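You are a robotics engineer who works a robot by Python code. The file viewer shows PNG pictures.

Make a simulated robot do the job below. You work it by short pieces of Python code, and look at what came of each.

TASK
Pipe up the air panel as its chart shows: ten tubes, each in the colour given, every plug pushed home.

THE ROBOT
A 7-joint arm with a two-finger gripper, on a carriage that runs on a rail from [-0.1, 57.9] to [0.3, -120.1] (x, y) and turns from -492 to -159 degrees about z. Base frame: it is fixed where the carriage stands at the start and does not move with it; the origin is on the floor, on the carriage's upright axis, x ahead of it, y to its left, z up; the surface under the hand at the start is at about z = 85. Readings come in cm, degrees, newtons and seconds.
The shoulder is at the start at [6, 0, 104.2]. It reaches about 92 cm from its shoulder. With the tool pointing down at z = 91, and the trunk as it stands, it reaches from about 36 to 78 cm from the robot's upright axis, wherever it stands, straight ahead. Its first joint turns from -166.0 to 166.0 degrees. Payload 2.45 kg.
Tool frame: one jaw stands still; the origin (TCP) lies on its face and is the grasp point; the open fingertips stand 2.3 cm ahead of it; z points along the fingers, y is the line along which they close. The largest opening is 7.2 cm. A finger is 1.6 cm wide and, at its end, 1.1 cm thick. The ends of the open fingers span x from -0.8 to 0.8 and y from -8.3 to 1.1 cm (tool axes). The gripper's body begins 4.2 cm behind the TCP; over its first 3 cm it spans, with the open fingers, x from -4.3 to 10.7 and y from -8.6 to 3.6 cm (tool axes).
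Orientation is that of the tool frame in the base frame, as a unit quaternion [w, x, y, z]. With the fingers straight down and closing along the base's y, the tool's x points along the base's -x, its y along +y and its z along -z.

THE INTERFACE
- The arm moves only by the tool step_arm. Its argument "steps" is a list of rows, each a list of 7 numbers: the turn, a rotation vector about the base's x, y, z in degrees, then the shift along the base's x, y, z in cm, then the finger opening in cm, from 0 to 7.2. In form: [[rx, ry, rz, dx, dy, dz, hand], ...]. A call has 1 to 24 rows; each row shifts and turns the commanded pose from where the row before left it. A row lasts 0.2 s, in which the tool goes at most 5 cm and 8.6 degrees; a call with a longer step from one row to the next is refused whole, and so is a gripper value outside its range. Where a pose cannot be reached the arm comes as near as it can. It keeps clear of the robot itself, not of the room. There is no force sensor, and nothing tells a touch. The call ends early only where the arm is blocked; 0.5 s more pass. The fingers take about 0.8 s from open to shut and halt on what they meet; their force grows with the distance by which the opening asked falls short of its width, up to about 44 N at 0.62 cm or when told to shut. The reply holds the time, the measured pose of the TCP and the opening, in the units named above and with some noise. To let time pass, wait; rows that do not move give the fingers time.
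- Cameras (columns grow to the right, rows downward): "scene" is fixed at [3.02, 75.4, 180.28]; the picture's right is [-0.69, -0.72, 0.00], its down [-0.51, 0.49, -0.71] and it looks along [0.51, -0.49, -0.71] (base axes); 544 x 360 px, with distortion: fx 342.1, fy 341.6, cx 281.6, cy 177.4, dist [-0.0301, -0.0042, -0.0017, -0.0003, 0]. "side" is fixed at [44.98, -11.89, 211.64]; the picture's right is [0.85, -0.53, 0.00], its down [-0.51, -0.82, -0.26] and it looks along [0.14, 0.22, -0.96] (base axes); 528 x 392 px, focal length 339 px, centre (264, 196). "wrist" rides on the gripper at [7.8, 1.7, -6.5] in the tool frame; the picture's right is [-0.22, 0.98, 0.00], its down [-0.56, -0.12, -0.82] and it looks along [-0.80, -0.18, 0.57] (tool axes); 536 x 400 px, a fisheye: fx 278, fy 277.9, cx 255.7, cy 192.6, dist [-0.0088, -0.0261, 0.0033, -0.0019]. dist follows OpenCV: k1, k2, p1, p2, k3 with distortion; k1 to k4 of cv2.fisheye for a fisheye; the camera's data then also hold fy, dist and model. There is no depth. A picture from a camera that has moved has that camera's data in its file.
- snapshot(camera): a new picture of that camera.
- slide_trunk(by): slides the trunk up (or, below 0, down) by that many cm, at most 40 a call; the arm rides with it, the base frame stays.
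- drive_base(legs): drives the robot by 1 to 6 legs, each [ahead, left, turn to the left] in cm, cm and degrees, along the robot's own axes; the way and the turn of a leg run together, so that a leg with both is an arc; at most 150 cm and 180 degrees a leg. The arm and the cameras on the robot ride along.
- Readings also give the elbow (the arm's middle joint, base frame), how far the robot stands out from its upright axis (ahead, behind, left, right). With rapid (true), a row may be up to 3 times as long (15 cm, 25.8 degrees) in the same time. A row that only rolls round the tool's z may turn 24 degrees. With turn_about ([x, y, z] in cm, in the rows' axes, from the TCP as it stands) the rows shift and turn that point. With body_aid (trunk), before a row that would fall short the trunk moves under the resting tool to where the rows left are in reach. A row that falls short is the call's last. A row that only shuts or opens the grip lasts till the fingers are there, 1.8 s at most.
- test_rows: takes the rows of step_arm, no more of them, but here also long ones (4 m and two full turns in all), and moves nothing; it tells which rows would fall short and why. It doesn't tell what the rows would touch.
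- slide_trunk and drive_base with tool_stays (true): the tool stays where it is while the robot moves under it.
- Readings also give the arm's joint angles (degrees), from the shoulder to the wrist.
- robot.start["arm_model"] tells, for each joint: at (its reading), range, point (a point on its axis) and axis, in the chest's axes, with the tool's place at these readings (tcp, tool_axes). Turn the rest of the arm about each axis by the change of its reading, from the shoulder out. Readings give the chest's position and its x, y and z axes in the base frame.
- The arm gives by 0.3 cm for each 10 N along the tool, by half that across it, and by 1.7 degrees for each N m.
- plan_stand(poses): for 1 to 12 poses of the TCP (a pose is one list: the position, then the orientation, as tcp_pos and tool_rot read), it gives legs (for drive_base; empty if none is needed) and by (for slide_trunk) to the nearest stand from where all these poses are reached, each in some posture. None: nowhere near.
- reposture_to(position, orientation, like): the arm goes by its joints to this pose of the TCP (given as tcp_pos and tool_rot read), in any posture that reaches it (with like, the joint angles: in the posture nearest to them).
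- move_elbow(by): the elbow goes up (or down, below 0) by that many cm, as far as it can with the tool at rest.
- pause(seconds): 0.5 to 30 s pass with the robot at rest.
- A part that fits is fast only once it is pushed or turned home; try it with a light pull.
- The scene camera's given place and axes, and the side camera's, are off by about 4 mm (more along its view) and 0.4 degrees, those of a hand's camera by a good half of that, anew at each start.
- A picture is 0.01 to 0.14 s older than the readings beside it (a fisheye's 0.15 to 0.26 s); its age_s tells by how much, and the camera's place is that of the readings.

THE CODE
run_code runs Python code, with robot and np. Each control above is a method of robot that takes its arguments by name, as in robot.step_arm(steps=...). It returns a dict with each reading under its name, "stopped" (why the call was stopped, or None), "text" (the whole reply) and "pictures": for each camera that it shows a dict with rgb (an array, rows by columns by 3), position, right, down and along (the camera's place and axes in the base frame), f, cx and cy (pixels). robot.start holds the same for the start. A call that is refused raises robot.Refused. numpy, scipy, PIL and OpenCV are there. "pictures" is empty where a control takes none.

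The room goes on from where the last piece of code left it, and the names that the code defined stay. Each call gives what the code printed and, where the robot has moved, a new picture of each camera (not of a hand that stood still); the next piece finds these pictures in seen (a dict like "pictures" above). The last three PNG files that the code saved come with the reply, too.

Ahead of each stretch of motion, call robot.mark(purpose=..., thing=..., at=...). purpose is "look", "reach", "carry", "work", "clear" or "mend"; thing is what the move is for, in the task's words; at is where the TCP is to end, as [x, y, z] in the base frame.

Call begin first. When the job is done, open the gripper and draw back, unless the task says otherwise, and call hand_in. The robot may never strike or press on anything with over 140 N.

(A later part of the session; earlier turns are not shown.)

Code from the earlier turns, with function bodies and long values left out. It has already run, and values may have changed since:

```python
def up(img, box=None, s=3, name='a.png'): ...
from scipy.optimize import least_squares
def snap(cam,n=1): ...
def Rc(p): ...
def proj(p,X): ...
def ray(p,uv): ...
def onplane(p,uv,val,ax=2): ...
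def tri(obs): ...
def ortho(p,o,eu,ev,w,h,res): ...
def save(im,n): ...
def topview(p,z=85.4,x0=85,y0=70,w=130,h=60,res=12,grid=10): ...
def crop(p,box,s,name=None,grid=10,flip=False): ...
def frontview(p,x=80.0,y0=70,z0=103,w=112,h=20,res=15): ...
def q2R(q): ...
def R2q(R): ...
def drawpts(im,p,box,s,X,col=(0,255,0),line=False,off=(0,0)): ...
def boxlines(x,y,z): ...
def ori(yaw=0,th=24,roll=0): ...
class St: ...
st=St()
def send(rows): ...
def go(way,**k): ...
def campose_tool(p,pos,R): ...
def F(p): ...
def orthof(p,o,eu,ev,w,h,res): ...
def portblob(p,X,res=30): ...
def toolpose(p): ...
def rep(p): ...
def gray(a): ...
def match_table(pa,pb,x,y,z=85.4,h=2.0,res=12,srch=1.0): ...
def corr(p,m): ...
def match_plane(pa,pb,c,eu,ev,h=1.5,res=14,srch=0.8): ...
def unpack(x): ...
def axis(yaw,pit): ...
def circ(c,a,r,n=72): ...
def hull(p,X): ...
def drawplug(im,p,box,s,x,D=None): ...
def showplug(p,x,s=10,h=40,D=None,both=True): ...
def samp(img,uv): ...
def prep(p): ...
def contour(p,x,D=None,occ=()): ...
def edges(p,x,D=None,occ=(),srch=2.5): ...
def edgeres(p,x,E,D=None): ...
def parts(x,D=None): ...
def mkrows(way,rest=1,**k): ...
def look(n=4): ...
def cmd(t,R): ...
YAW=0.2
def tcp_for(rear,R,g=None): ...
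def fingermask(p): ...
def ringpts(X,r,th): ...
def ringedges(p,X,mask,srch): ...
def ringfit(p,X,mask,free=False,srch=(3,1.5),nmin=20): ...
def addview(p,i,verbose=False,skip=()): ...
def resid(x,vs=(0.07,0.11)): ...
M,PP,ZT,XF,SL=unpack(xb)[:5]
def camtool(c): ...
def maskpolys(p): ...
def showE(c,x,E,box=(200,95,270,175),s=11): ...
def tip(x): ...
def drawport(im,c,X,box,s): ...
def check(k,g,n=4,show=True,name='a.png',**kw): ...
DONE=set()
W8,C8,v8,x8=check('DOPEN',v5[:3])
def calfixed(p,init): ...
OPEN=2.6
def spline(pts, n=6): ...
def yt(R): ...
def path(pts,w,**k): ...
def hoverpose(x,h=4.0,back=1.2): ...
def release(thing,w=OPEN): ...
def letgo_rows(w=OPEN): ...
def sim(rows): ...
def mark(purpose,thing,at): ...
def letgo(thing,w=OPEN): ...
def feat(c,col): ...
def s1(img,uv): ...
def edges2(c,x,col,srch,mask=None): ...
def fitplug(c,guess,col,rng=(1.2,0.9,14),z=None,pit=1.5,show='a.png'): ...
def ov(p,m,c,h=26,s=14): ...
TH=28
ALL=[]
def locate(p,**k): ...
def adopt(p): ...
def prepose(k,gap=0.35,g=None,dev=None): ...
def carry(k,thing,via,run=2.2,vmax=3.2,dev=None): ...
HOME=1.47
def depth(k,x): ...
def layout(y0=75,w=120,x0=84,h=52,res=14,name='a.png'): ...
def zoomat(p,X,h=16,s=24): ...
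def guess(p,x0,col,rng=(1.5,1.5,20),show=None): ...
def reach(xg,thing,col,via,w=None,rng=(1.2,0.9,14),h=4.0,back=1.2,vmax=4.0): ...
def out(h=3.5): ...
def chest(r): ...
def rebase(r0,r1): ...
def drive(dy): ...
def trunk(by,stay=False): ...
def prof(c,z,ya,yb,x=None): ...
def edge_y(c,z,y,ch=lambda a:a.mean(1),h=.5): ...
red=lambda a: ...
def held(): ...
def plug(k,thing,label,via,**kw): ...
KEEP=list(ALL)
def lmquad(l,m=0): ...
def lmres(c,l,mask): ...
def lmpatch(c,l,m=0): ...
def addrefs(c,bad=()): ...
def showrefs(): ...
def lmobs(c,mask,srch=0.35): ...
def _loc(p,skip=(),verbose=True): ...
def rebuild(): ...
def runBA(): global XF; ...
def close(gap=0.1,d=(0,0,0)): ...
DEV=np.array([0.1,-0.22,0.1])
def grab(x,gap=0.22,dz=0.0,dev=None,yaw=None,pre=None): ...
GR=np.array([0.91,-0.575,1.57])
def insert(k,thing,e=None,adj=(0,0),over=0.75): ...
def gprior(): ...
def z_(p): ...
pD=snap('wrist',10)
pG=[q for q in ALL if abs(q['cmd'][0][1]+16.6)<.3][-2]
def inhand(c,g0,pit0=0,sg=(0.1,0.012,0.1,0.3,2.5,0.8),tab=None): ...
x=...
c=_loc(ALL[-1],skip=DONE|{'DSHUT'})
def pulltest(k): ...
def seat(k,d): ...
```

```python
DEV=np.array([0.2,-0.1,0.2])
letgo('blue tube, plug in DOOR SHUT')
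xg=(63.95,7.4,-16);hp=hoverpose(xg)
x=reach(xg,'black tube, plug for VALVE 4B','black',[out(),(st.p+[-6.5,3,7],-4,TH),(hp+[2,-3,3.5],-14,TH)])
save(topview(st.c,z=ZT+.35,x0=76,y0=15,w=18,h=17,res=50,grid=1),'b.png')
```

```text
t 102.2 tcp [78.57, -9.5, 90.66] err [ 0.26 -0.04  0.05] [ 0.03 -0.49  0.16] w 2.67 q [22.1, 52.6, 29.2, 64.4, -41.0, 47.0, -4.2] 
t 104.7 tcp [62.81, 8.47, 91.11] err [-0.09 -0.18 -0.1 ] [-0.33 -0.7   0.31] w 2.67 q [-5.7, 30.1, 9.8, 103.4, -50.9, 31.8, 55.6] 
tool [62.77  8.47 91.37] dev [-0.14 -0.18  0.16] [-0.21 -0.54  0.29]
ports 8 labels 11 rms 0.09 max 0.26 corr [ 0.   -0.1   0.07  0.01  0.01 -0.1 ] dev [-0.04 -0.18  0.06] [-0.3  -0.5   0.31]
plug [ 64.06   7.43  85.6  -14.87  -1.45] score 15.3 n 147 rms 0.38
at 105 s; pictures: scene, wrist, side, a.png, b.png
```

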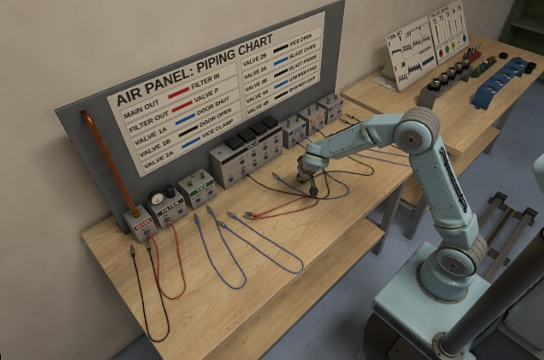

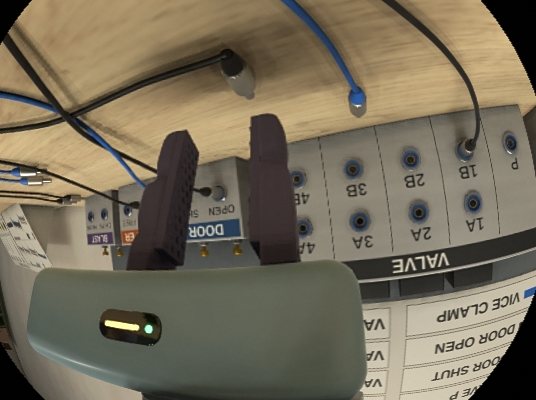

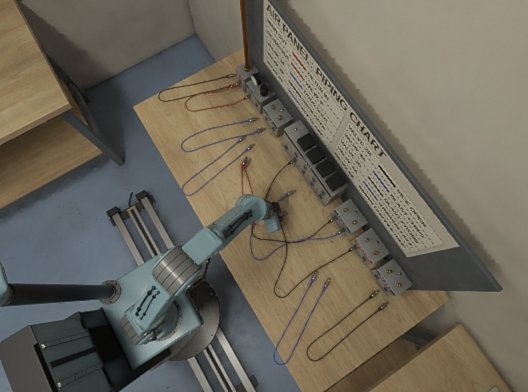

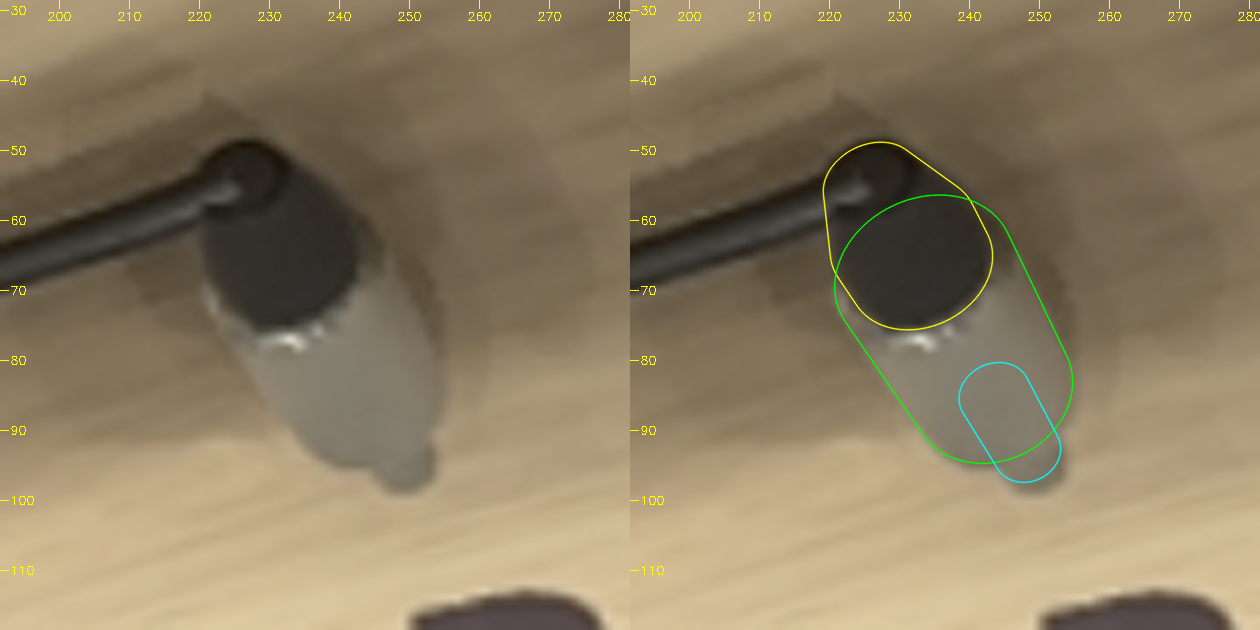

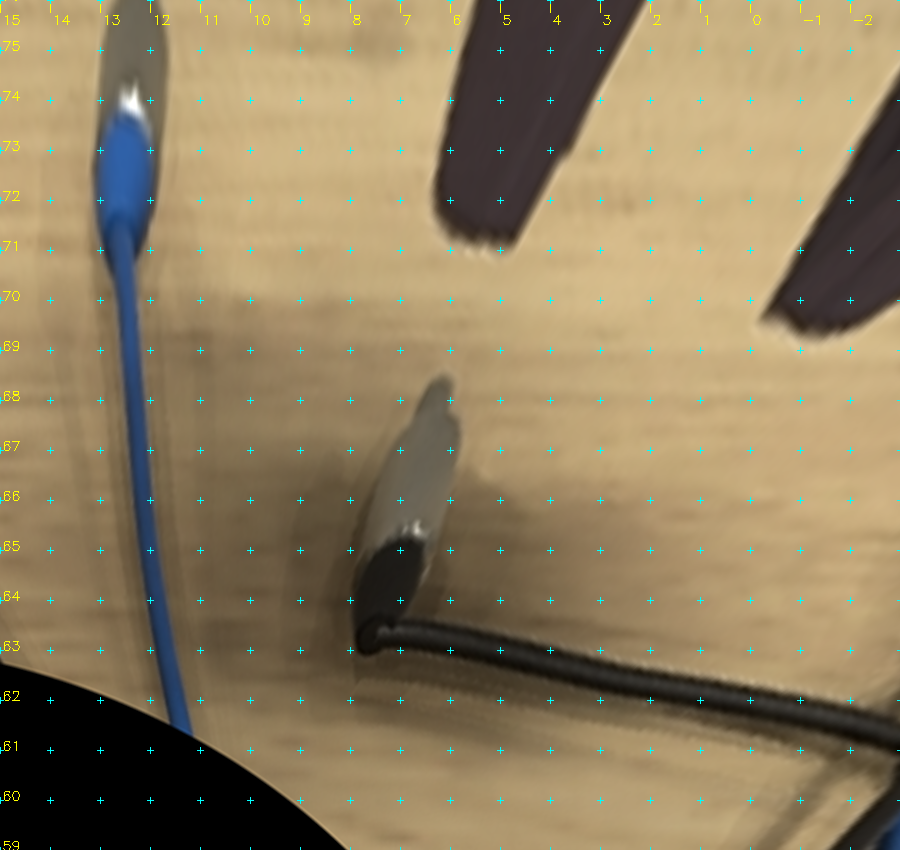

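```python
FDEV=np.array([0.12,-0.12,0.06])
if grab(x):
    plug('4B','black tube','VALVE 4B',[(st.p+[1.0,-0.3,2.6],-11,TH),(np.array([70,5.6,90.9]),-2,TH)],vmax=2.6)
layout(y0=45,w=95,res=17,name='b.png')
```

```text
t 106.8 tcp [64.43, 8.13, 87.39] err [ 0.13 -0.22  0.1 ] [-0.21 -0.69  0.16] w 1.12 q [-6.8, 34.9, 7.1, 102.3, -52.6, 26.8, 59.0] 
tool [64.36  8.08 87.44] dev [ 0.06 -0.27  0.15] [-0.16 -0.47  0.16]
ports 7 labels 7 rms 0.07 max 0.26 corr [-0.04 -0.    0.07 -0.02  0.02 -0.07] dev [ 0.15 -0.31  0.15] [-0.23 -0.46  0.19]
grip [ 0.99 -0.58  1.52  0.39 -0.96 -0.03] plug [ 64.17   7.5   85.63 -14.29  -0.45]
t 109.3 tcp [76.99, 5.18, 90.68] err [ 0.19 -0.14 -0.07] [ 0.   -0.35 -0.2 ] w 1.12 q [7.9, 48.7, 24.8, 70.9, -45.4, 44.4, 15.1] 
tool [76.96  5.13 90.76] dev [ 0.16 -0.2   0.01] [-0.01 -0.13 -0.22]
ports 4 labels 8 rms 0.14 max 0.52 corr [ 0.01 -0.04  0.04  0.01  0.01  0.05] dev [ 0.24 -0.16 -0.03] [ 0.04 -0.13 -0.22]
grip [ 0.98 -0.58  1.56  0.34  0.9   0.23] plug [76.91  4.58 88.88  0.32  1.04] tip-port [-0.21 -0.04 -0.03]
t 110.2 tcp [78.07, 5.24, 90.88] err [ 0.11 -0.13  0.1 ] [-0.17 -0.13 -0.01] w 1.12 q [7.4, 50.3, 24.8, 67.5, -45.5, 46.6, 13.0] 
tool [77.9   5.18 90.77] dev [-0.05 -0.19 -0.01] [-0.23 -0.1   0.07]
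ports 4 labels 8 rms 0.14 max 0.53 corr [-0.    0.01  0.08  0.   -0.13  0.05] dev [ 0.05 -0.2   0.  ] [-0.19 -0.09 -0.06]
grip [ 1.   -0.57  1.53  0.26  1.45  0.22] plug [77.85  4.58 88.96  0.4   1.54] tip-port [ 0.73 -0.03  0.08]
t 111.7 tcp [78.74, 5.17, 90.86] err [-0.49 -0.2   0.08] [-0.39  0.34 -0.06] w 1.12 q [6.8, 52.0, 24.7, 63.9, -45.5, 49.3, 10.9] 
tool [78.65  5.2  90.82] dev [-0.58 -0.17  0.05] [-0.25  0.39 -0.15]
ports 4 labels 7 rms 0.15 max 0.58 corr [-0.02 -0.02  0.12 -0.   -0.05 -0.04] dev [-0.44 -0.19  0.02] [-0.3   0.4  -0.19]
grip [ 1.02 -0.57  1.51  0.19  0.07  0.13] plug [78.59  4.59 88.99  0.21 -0.33] tip-port [ 1.47 -0.04 -0.  ]
t 112.6 tcp [78.76, 5.11, 90.82] err [ 0.6  -0.26  0.04] [-0.36 -1.07  0.3 ] w 1.12 q [7.1, 51.0, 24.5, 66.2, -45.5, 46.2, 12.5] 
tool [78.55  5.06 90.82] dev [ 0.4  -0.31  0.04] [-0.31 -0.83  0.3 ]
ports 4 labels 7 rms 0.15 max 0.56 corr [ 0.09 -0.08  0.13 -0.   -0.02 -0.06] dev [ 0.57 -0.21 -0.04] [-0.37 -0.82  0.28]
grip [ 1.   -0.57  1.52  0.3   0.8   0.08] plug [78.58  4.57 88.93  0.79  1.61] tip-port [ 1.46 -0.03  0.05]
HOLDS [-0.02 -0.02 -0.06]
at 113 s; pictures: scene, wrist, side, a.png, b.png
```

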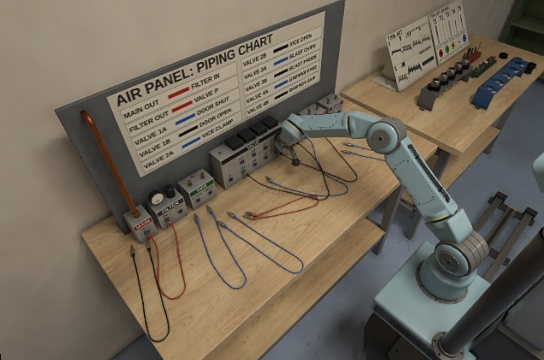

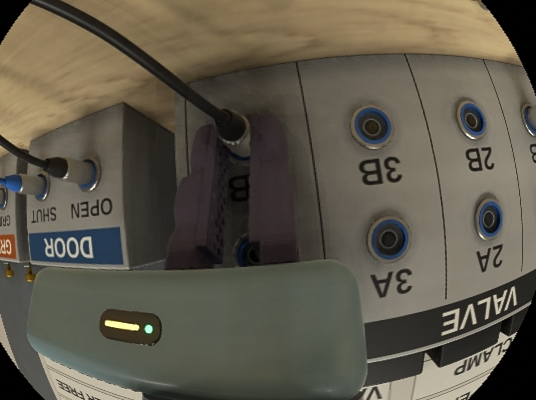

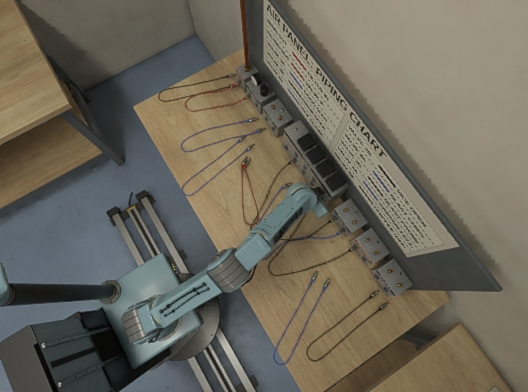

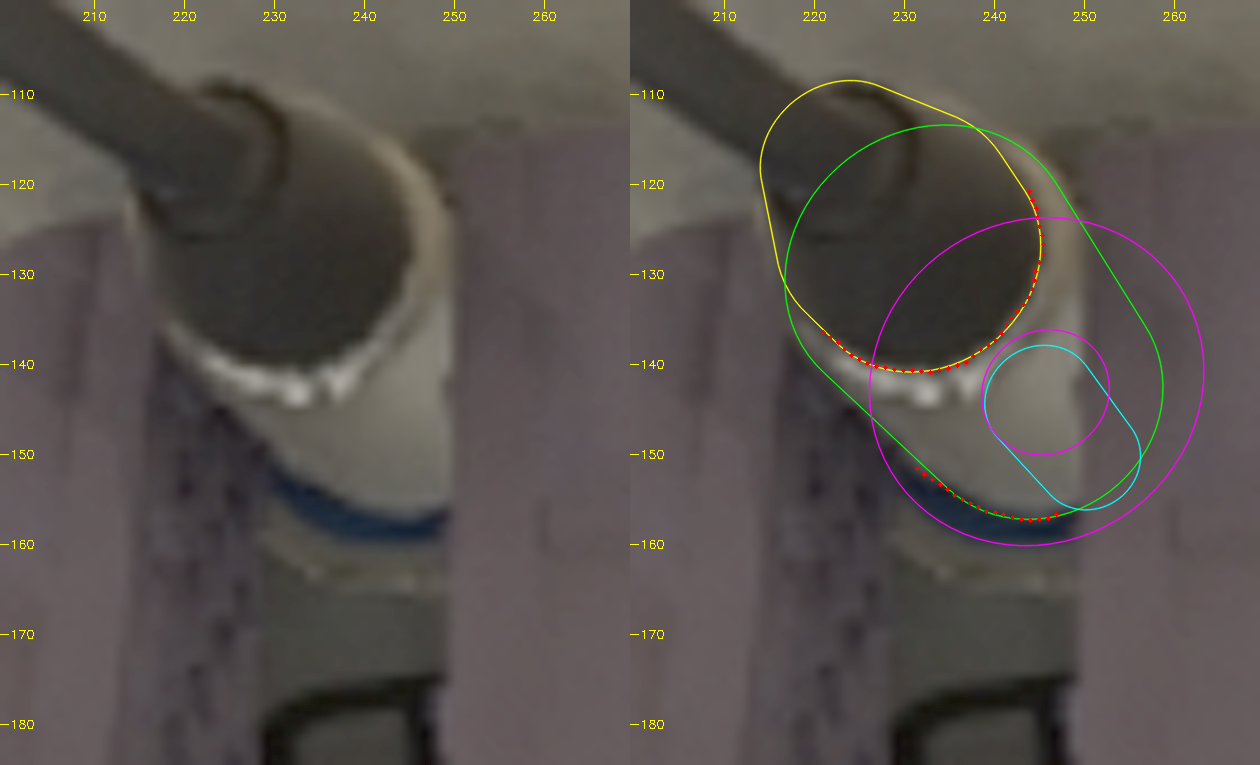

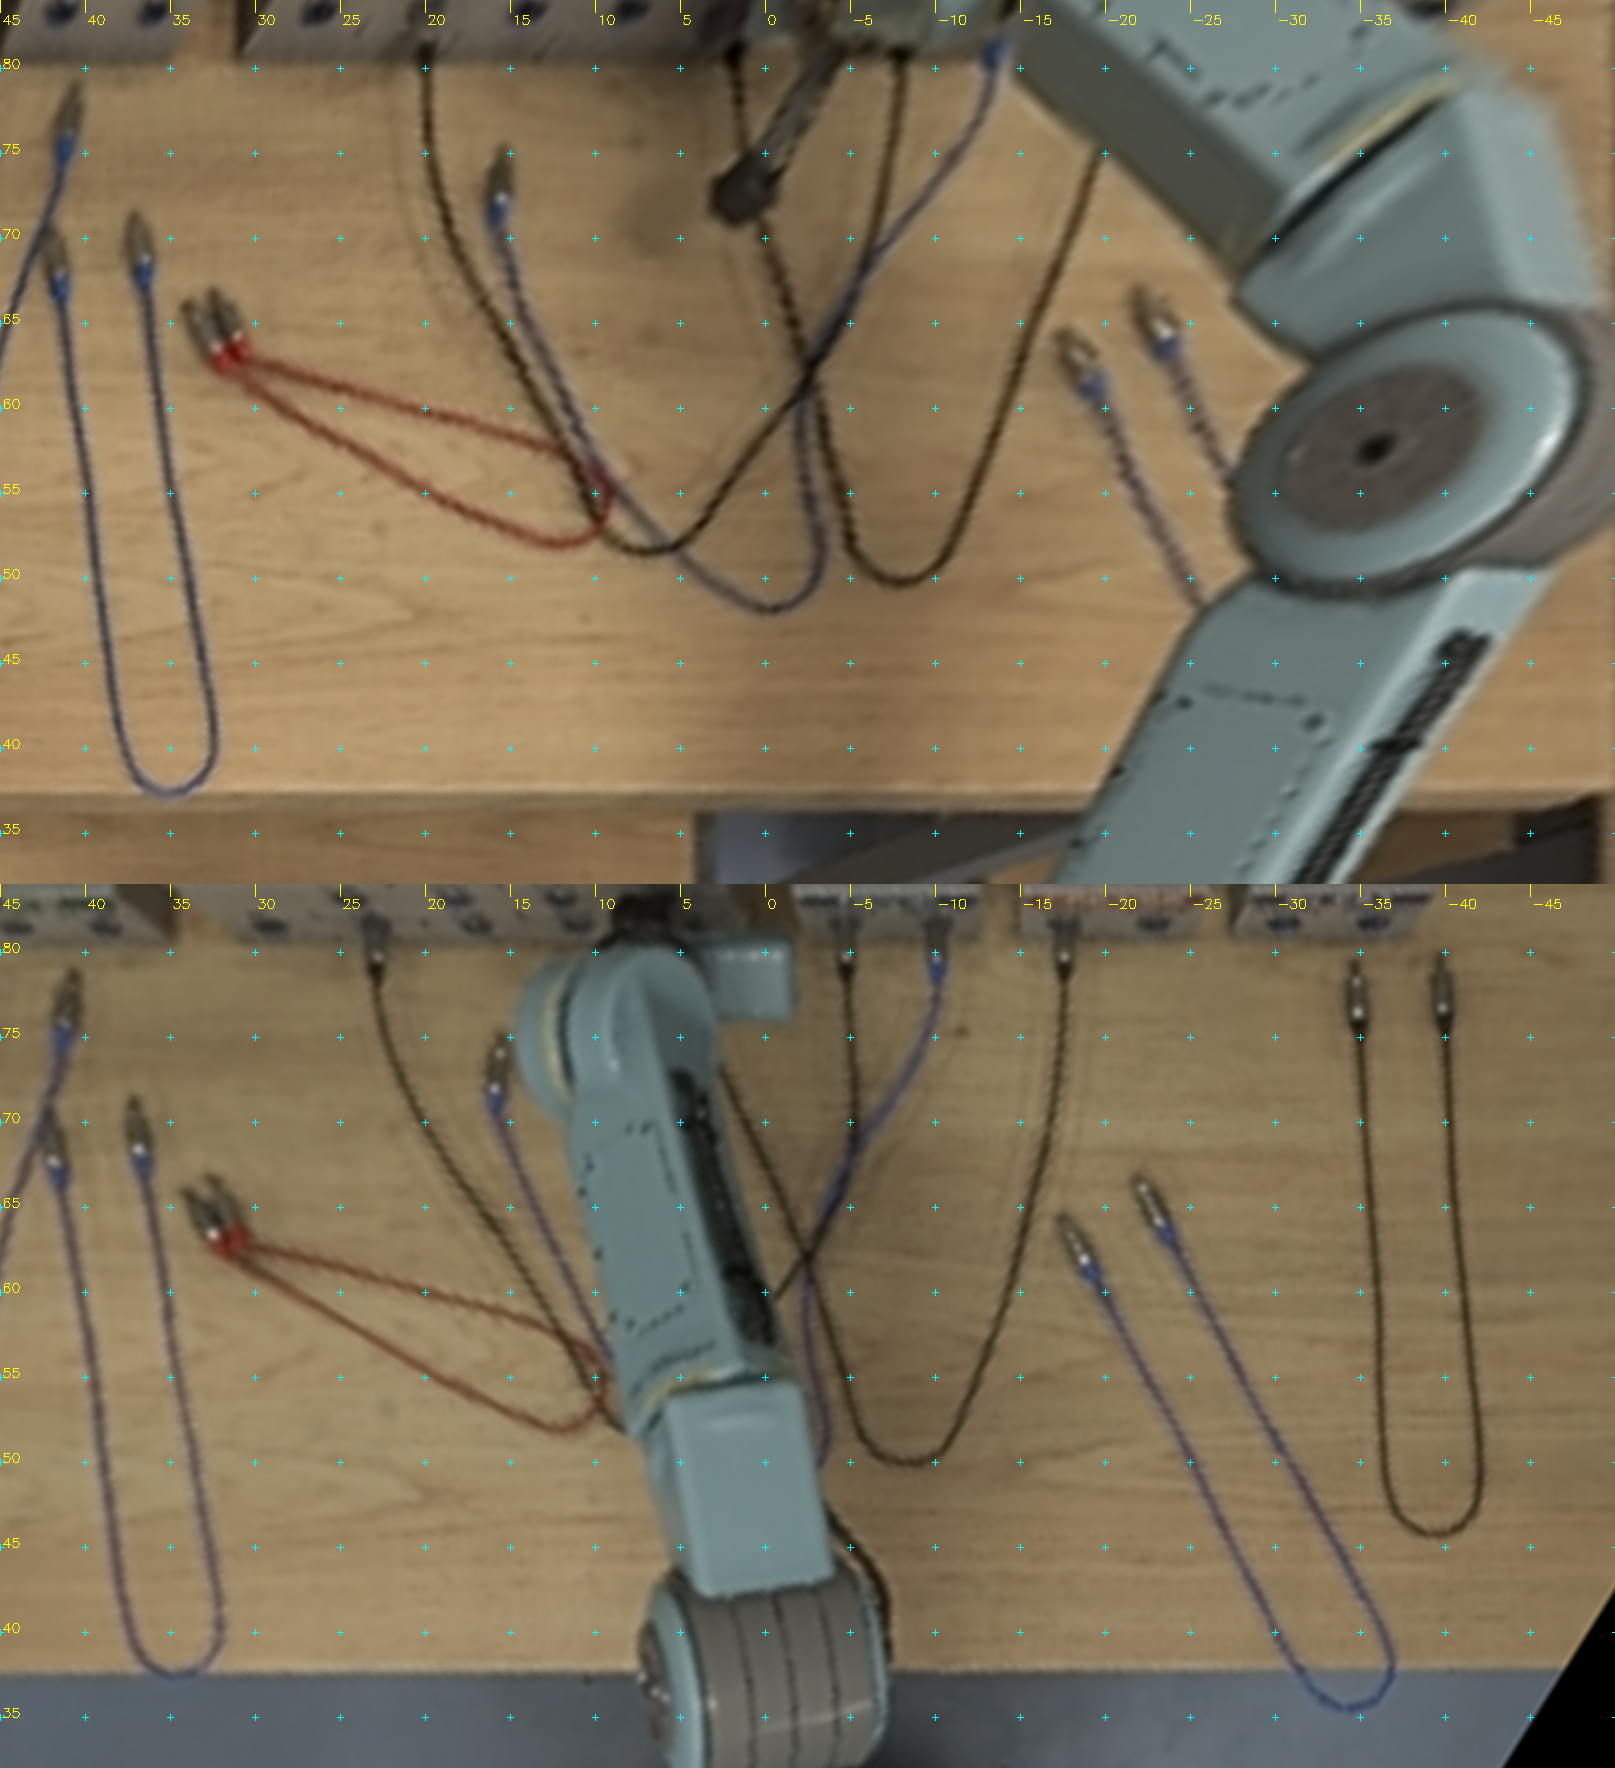

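```python
letgo('black tube, plug in VALVE 4B')
xg=(71.8,15.8,-5);hp=hoverpose(xg)
x=reach(xg,'blue tube, plug for VALVE 1A','blue',[out(3),(st.p+[-5.5,5,4],-3,TH)],rng=(1.2,1.4,14))
save(topview(st.c,z=ZT+.35,x0=80,y0=25,w=18,h=15,res=50,grid=1),'b.png')
```

```text
t 113.3 tcp [78.56, 5.26, 90.74] err [ 0.15 -0.11 -0.04] [-0.03 -0.71  0.38] w 2.6 q [7.4, 51.1, 24.9, 66.1, -45.2, 46.5, 12.0] 
t 115.1 tcp [70.77, 16.81, 91.15] err [ 0.22 -0.06 -0.06] [ 0.   -0.52  0.16] w 2.62 q [-6.8, 42.0, 17.7, 81.8, -50.1, 42.3, 39.0] 
tool [70.68 16.61 91.21] dev [ 0.13 -0.26  0.  ] [ 0.07 -0.38  0.14]
ports 5 labels 7 rms 0.16 max 0.54 corr [ 0.04 -0.08  0.12  0.02 -0.16  0.03] dev [ 0.28 -0.25 -0.08] [ 0.09 -0.34 -0.03]
plug [71.85 15.83 85.6  -4.7   0.16] score 16.3 n 155 rms 0.38
at 115 s; pictures: scene, wrist, side, a.png, b.png
```

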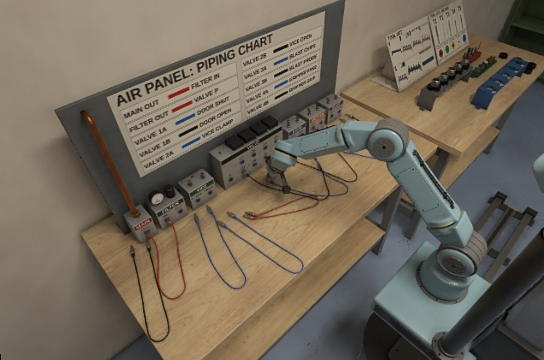

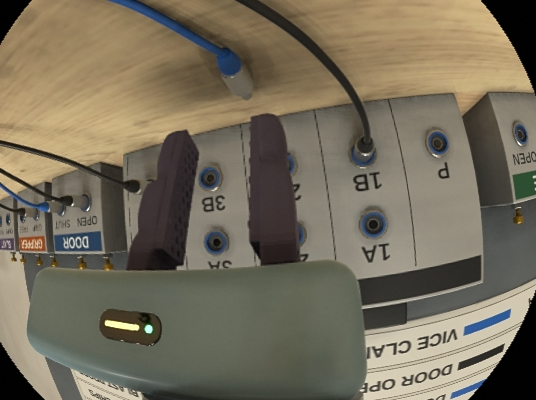

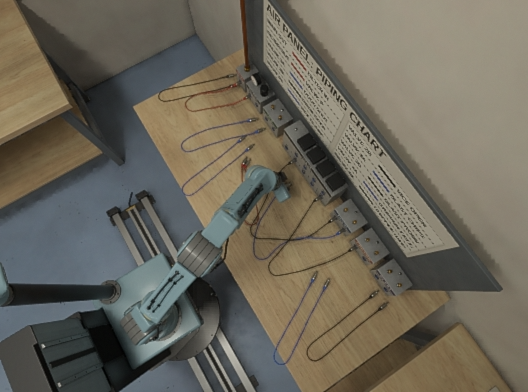

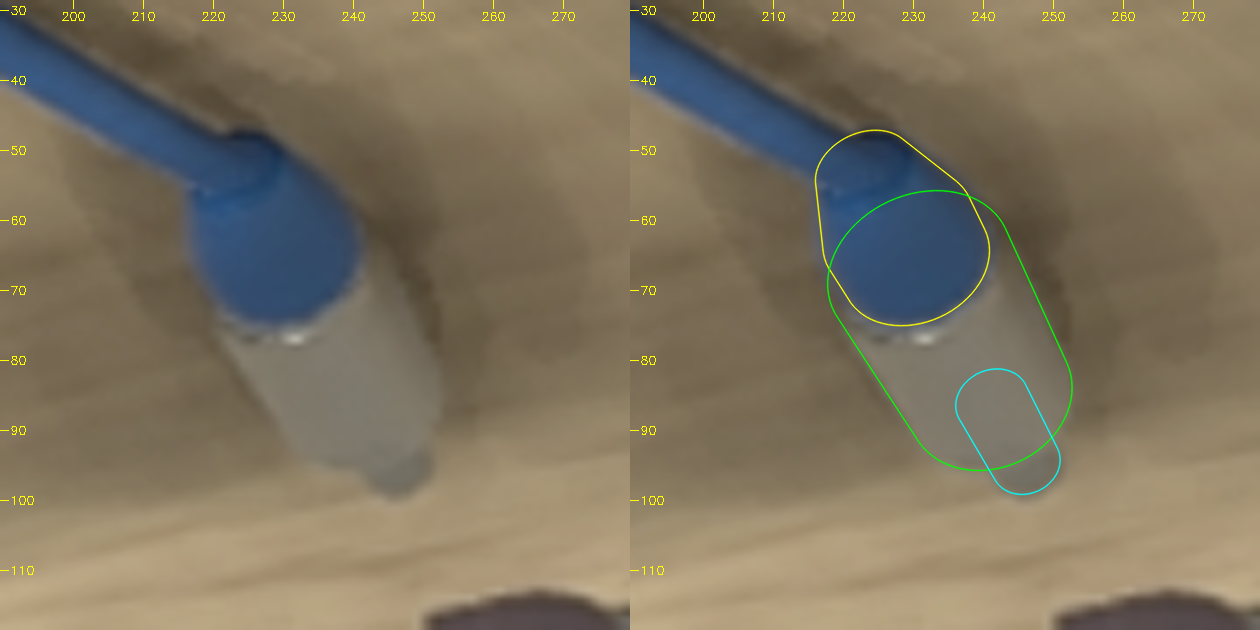

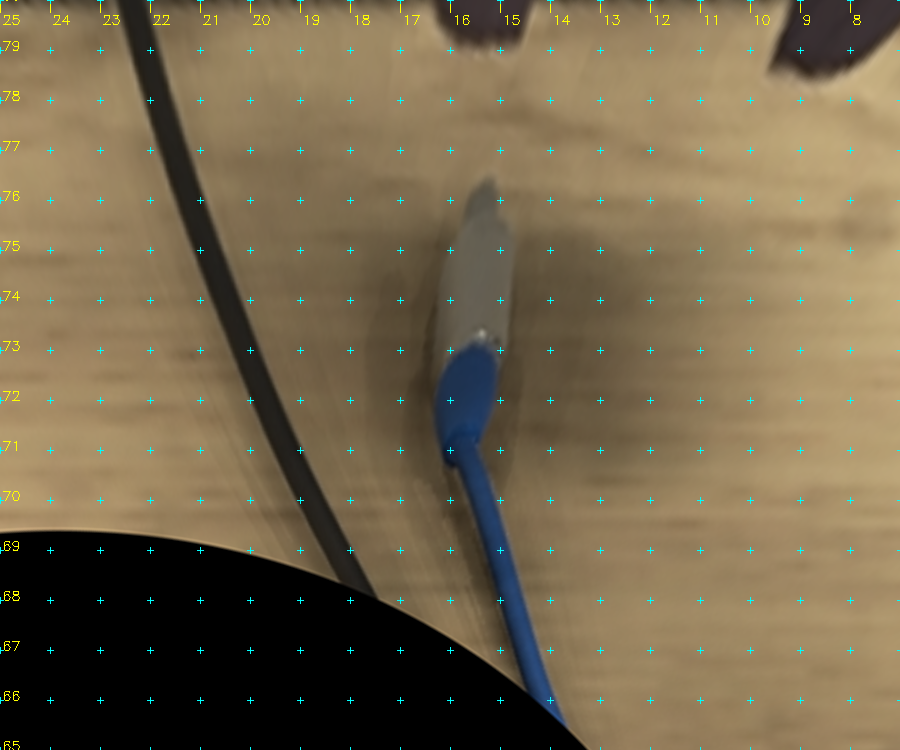

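```python
FDEV=np.array([0.15,-0.17,0.0])
if grab(x):
    print(robot.test_rows(steps=mkrows([(prepose('1A')+[2.7,0,0],ori(YAW,TH),0)]))['text'])
    plug('1A','blue tube','VALVE 1A',[(st.p+[0,0.2,5],-4,TH),(np.array([72.2,19.5,95.3]),-1,TH)],vmax=2.8)
layout(y0=45,w=95,res=17,name='b.png')
```

```text
t 117.0 tcp [71.91, 16.68, 87.42] err [ 0.2  -0.15  0.03] [-0.02 -0.38  0.44] w 1.12 q [-7.6, 45.9, 16.1, 80.9, -50.7, 38.5, 41.1] 
tool [71.81 16.68 87.41] dev [ 0.1  -0.15  0.02] [ 0.06 -0.41  0.31]
ports 2 labels 2 rms 0.07 max 0.15 corr [-0.03 -0.01  0.03 -0.   -0.02 -0.01] dev [ 0.15 -0.17  0.01] [ 0.04 -0.4   0.29]
grip [ 0.92 -0.58  1.53  0.45  0.48  0.48] plug [71.74 16.09 85.61 -3.95  0.88]
every row is in reach
t 119.5 tcp [76.79, 22.8, 95.82] err [0.15 0.02 0.07] [ 0.08 -0.24 -0.06] w 1.12 q [-11.4, 52.2, 21.5, 53.0, -50.5, 62.3, 18.8] 
tool [76.79 22.69 95.77] dev [ 0.15 -0.09  0.01] [ 0.03 -0.26 -0.06]
ports 7 labels 10 rms 0.09 max 0.23 corr [ 0.01  0.01 -0.03  0.01  0.03 -0.09] dev [ 0.16 -0.05  0.03] [-0.06 -0.23 -0.02]
grip [ 0.85 -0.57  1.58  0.38  1.12  0.43] plug [76.79 22.15 93.99  0.57  1.35] tip-port [-0.25  0.13  0.09]
t 120.3 tcp [77.86, 22.71, 95.8] err [0.02 0.06 0.14] [-0.03 -0.02 -0.09] w 1.12 q [-11.9, 54.4, 21.3, 48.2, -50.5, 65.1, 16.0] 
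tool [77.84 22.57 95.76] dev [-0.01 -0.07  0.1 ] [-0.07  0.17 -0.06]
ports 7 labels 10 rms 0.11 max 0.24 corr [-0.01 -0.02 -0.24 -0.02 -0.14  0.05] dev [-0.21 -0.04  0.12] [-0.04  0.17 -0.21]
grip [ 0.86 -0.57  1.57  0.44  1.25  0.38] plug [77.6  22.03 93.99  0.43  1.08] tip-port [0.56 0.01 0.07]
t 121.3 tcp [78.54, 22.61, 95.79] err [-0.57 -0.04  0.13] [-0.06  1.07 -0.45] w 1.16 q [-12.6, 57.0, 21.0, 42.4, -50.5, 69.5, 12.4] 
tool [78.5  22.49 95.81] dev [-0.62 -0.16  0.14] [-0.03  1.08 -0.55]
ports 7 labels 10 rms 0.13 max 0.31 corr [ 0.08 -0.03 -0.03 -0.06  0.1   0.07] dev [-0.59 -0.03  0.15] [ 0.03  1.   -0.46]
grip [ 0.89 -0.57  1.56  0.01  0.56  0.42] plug [78.44 22.05 94.02 -0.26 -0.44] tip-port [ 1.39 -0.02  0.02]
t 121.9 tcp [78.35, 22.56, 95.88] err [ 0.39 -0.09  0.22] [ 0.09 -0.96  0.41] w 1.11 q [-11.9, 54.8, 21.1, 47.6, -50.3, 64.1, 15.7] 
tool [78.38 22.51 95.69] dev [ 0.42 -0.13  0.02] [ 0.05 -0.78  0.2 ]
ports 7 labels 10 rms 0.13 max 0.3 corr [ 0.1   0.04  0.01  0.05 -0.16 -0.06] dev [ 0.47 -0.05  0.07] [-0.02 -0.7   0.06]
grip [ 0.87 -0.57  1.57  0.2   1.26  0.45] plug [78.43 22.02 93.93  0.46  1.96] tip-port [ 1.38 -0.    0.07]
HOLDS [-0.03 -0.03 -0.08]
at 122 s; pictures: scene, wrist, side, a.png, b.png
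```

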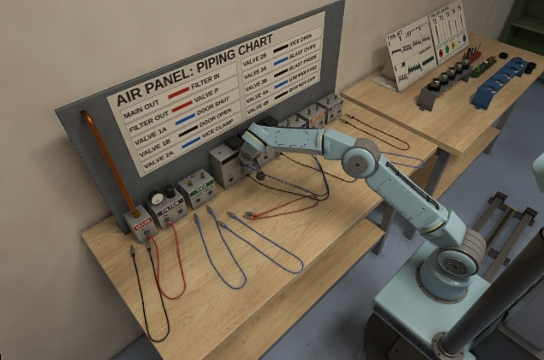

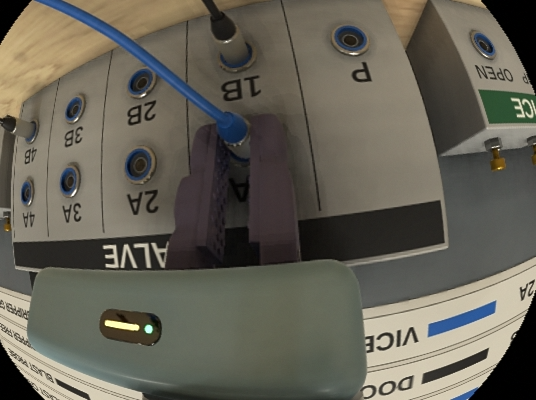

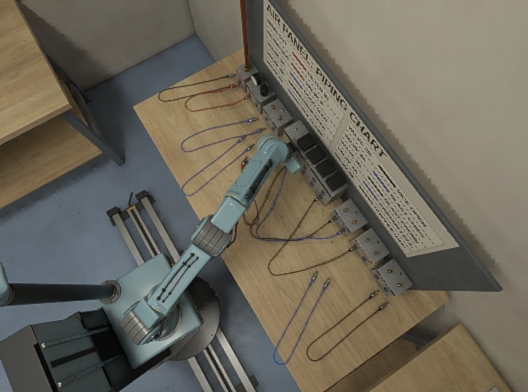

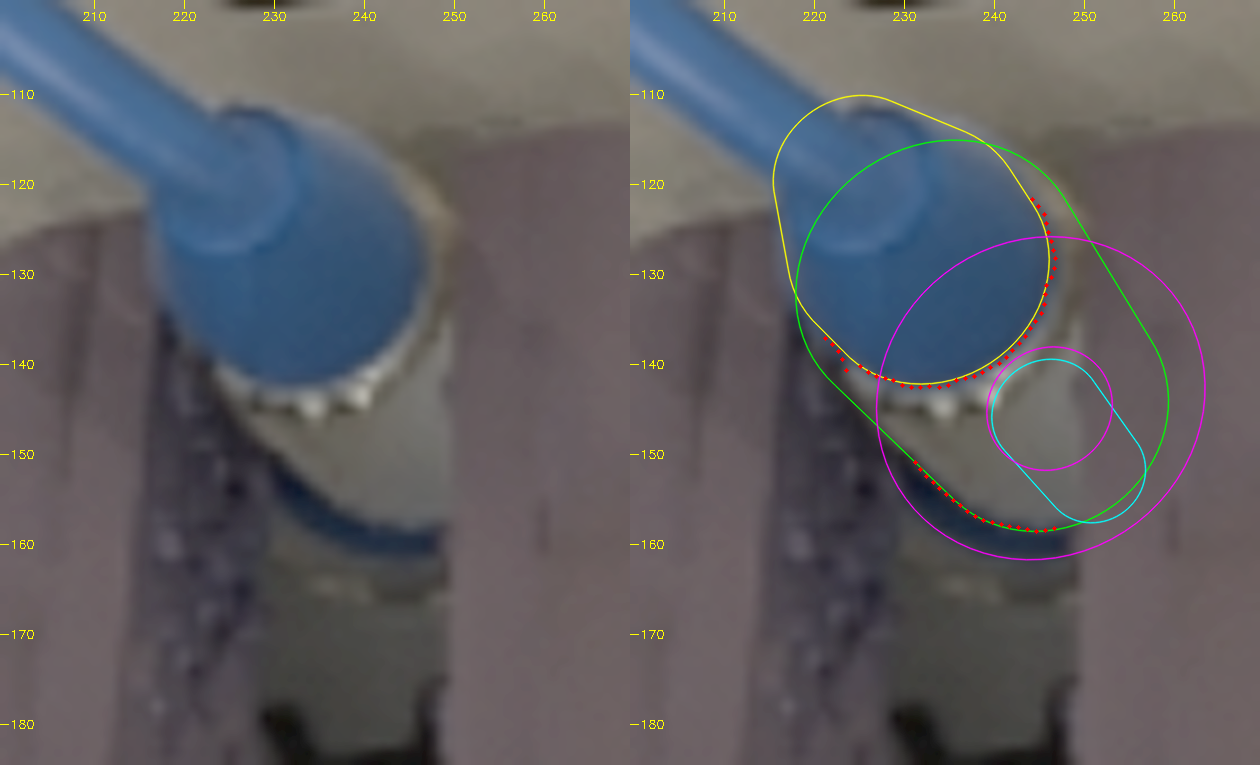

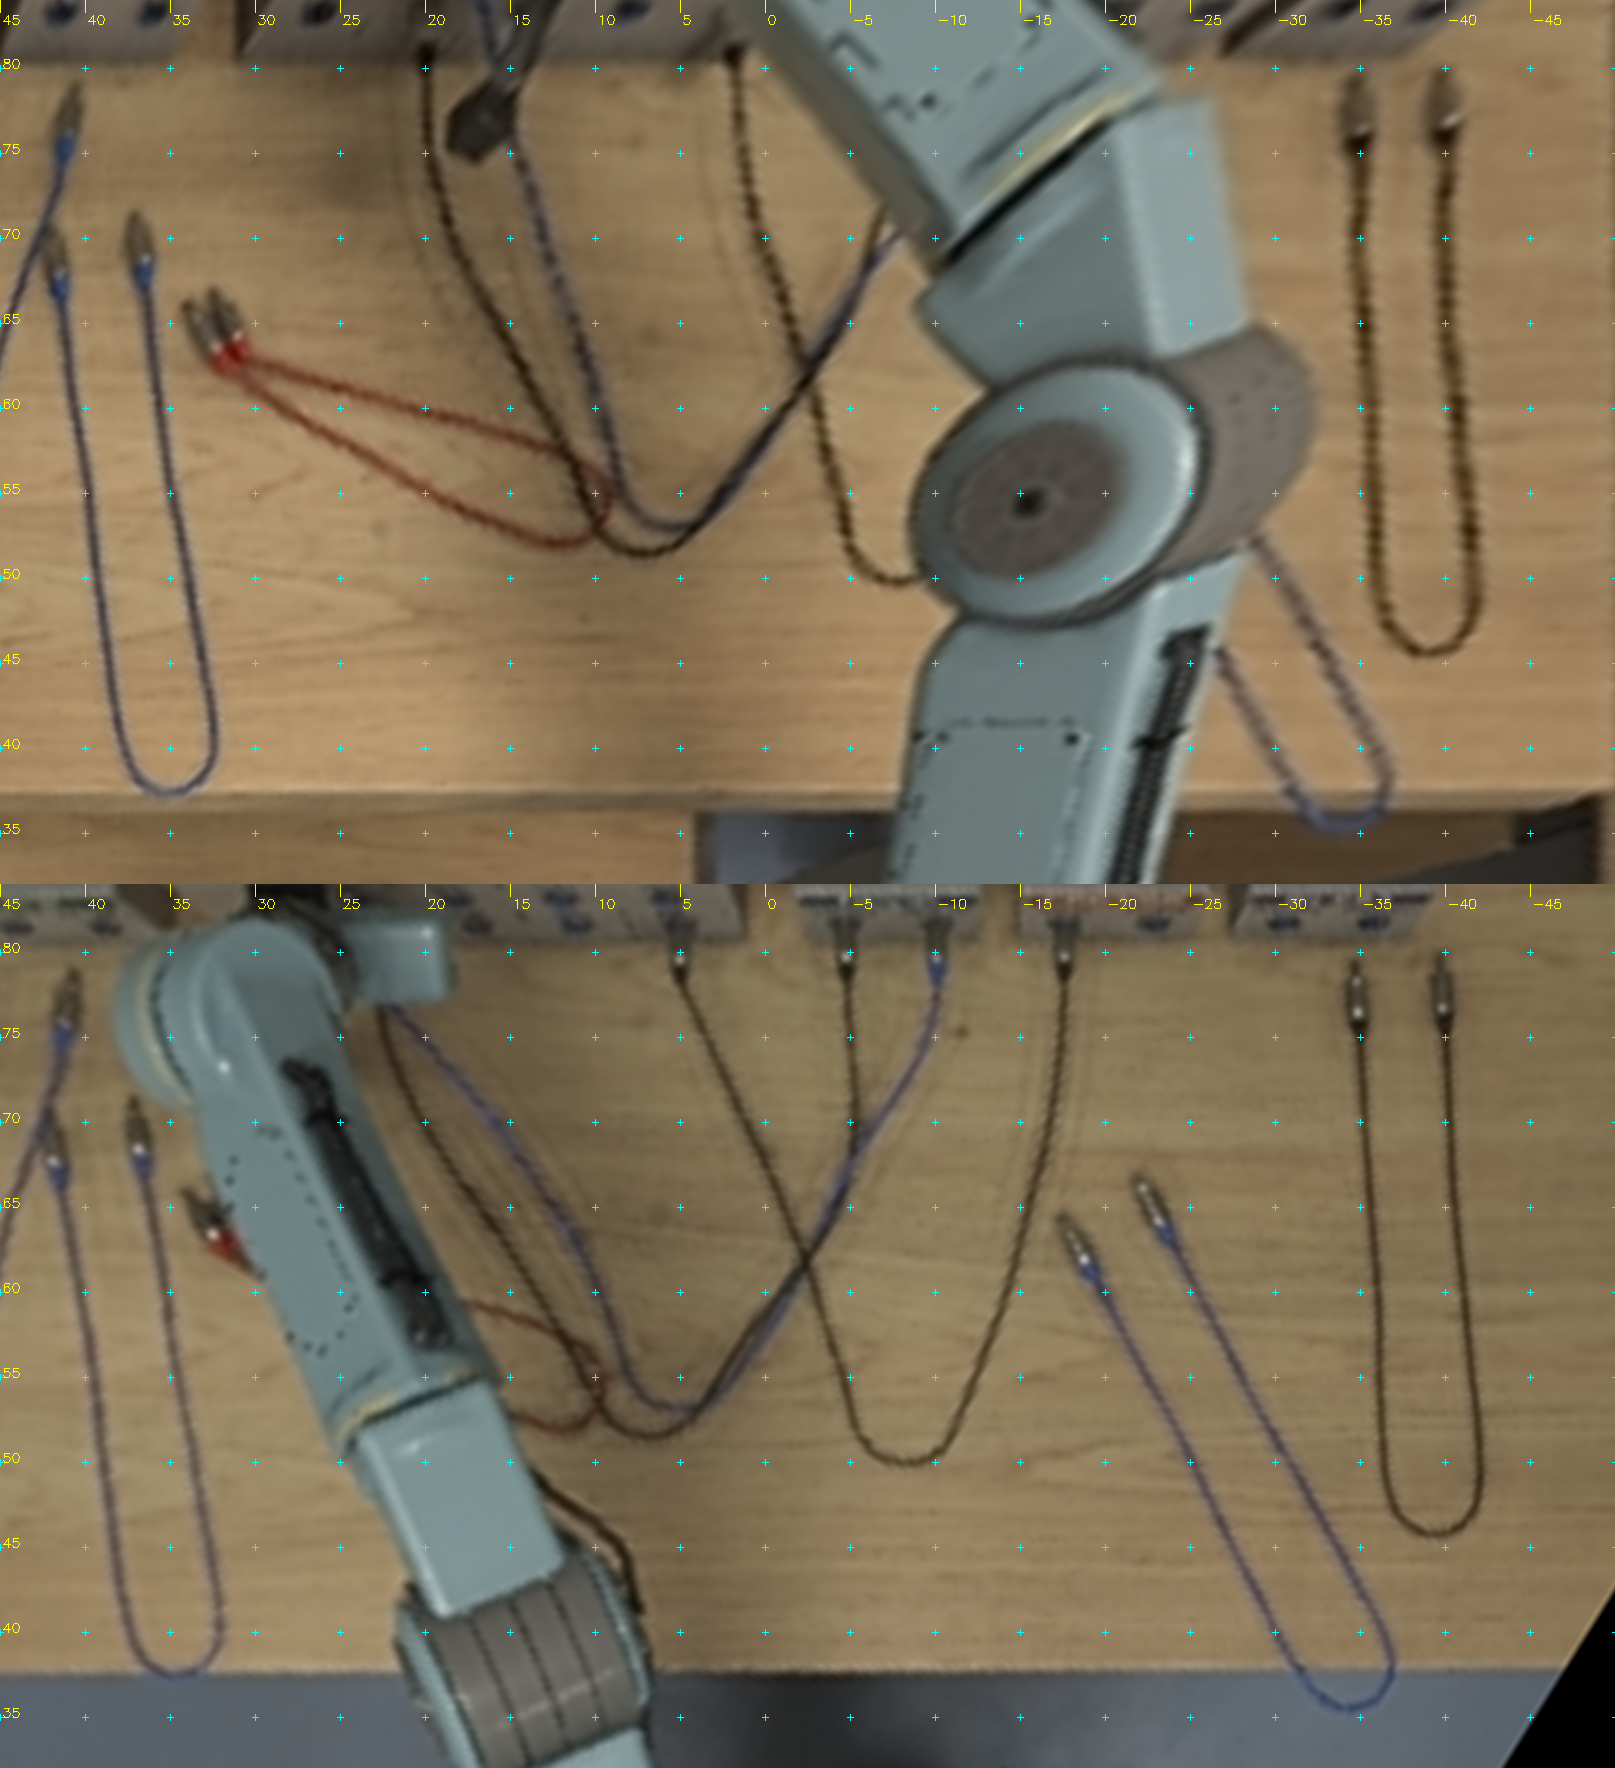

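```python
for q in ALL[-12:]:
    if len(q['pobs'])>=7:adopt(q);break
letgo('blue tube, plug in VALVE 1A')
xg=(61.75,-18.8,25);hp=hoverpose(xg)
mark('reach','blue tube, plug for VALVE 4A',hp+[1.2,0,-4])
send(path([out(),(st.p+[-7,-6,6.5],3,TH),(np.array([66,2,100.]),12,TH)],OPEN,rest=0))
drive(-11)
DEV=np.array([0.15,-0.15,0.05])
x=reach(xg,'blue tube, plug for VALVE 4A','blue',[(hp+[1.5,3,4],23,TH)])
save(topview(st.c,z=ZT+.35,x0=72,y0=-10,w=18,h=15,res=50,grid=1),'b.png')
```

```text
t 122.6 tcp [78.31, 22.58, 95.89] err [ 0.1  -0.07  0.23] [ 0.06 -0.24  0.52] w 2.64 q [-11.9, 55.2, 21.3, 46.6, -50.1, 65.4, 14.6] 
t 124.9 tcp [66.12, 2.06, 100.27] err [0.12 0.06 0.27] [ 0.08 -0.65  0.31] w 2.64 q [24.5, 29.9, 36.4, 92.0, -33.5, 41.8, -4.2] 
robot [-0.0, -10.86, 0.1] chest [0.11, -10.85, 93.18] tcp [66.26, -9.29, 100.21] err [ 0.04 -0.38  0.31] None t 126.3
t 127.8 tcp [60.18, -18.7, 91.68] err [-0.02 -0.36  0.32] [ 0.19 -0.54  0.02] w 2.64 q [47.1, 34.8, 47.2, 107.5, -28.0, 27.9, -25.9] 
tool [ 60.16 -18.69  91.66] dev [-0.04 -0.35  0.3 ] [ 0.1  -0.33  0.15]
ports 5 labels 11 rms 0.11 max 0.28 corr [ 0.06  0.19  0.09 -0.08  0.02  0.11] dev [ 0.08 -0.25  0.51] [ 0.24 -0.39  0.14]
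plug [ 61.72 -18.95  85.59  26.78  -0.14] score 15.4 n 162 rms 0.4
at 128 s; pictures: scene, wrist, side, a.png, b.png
```

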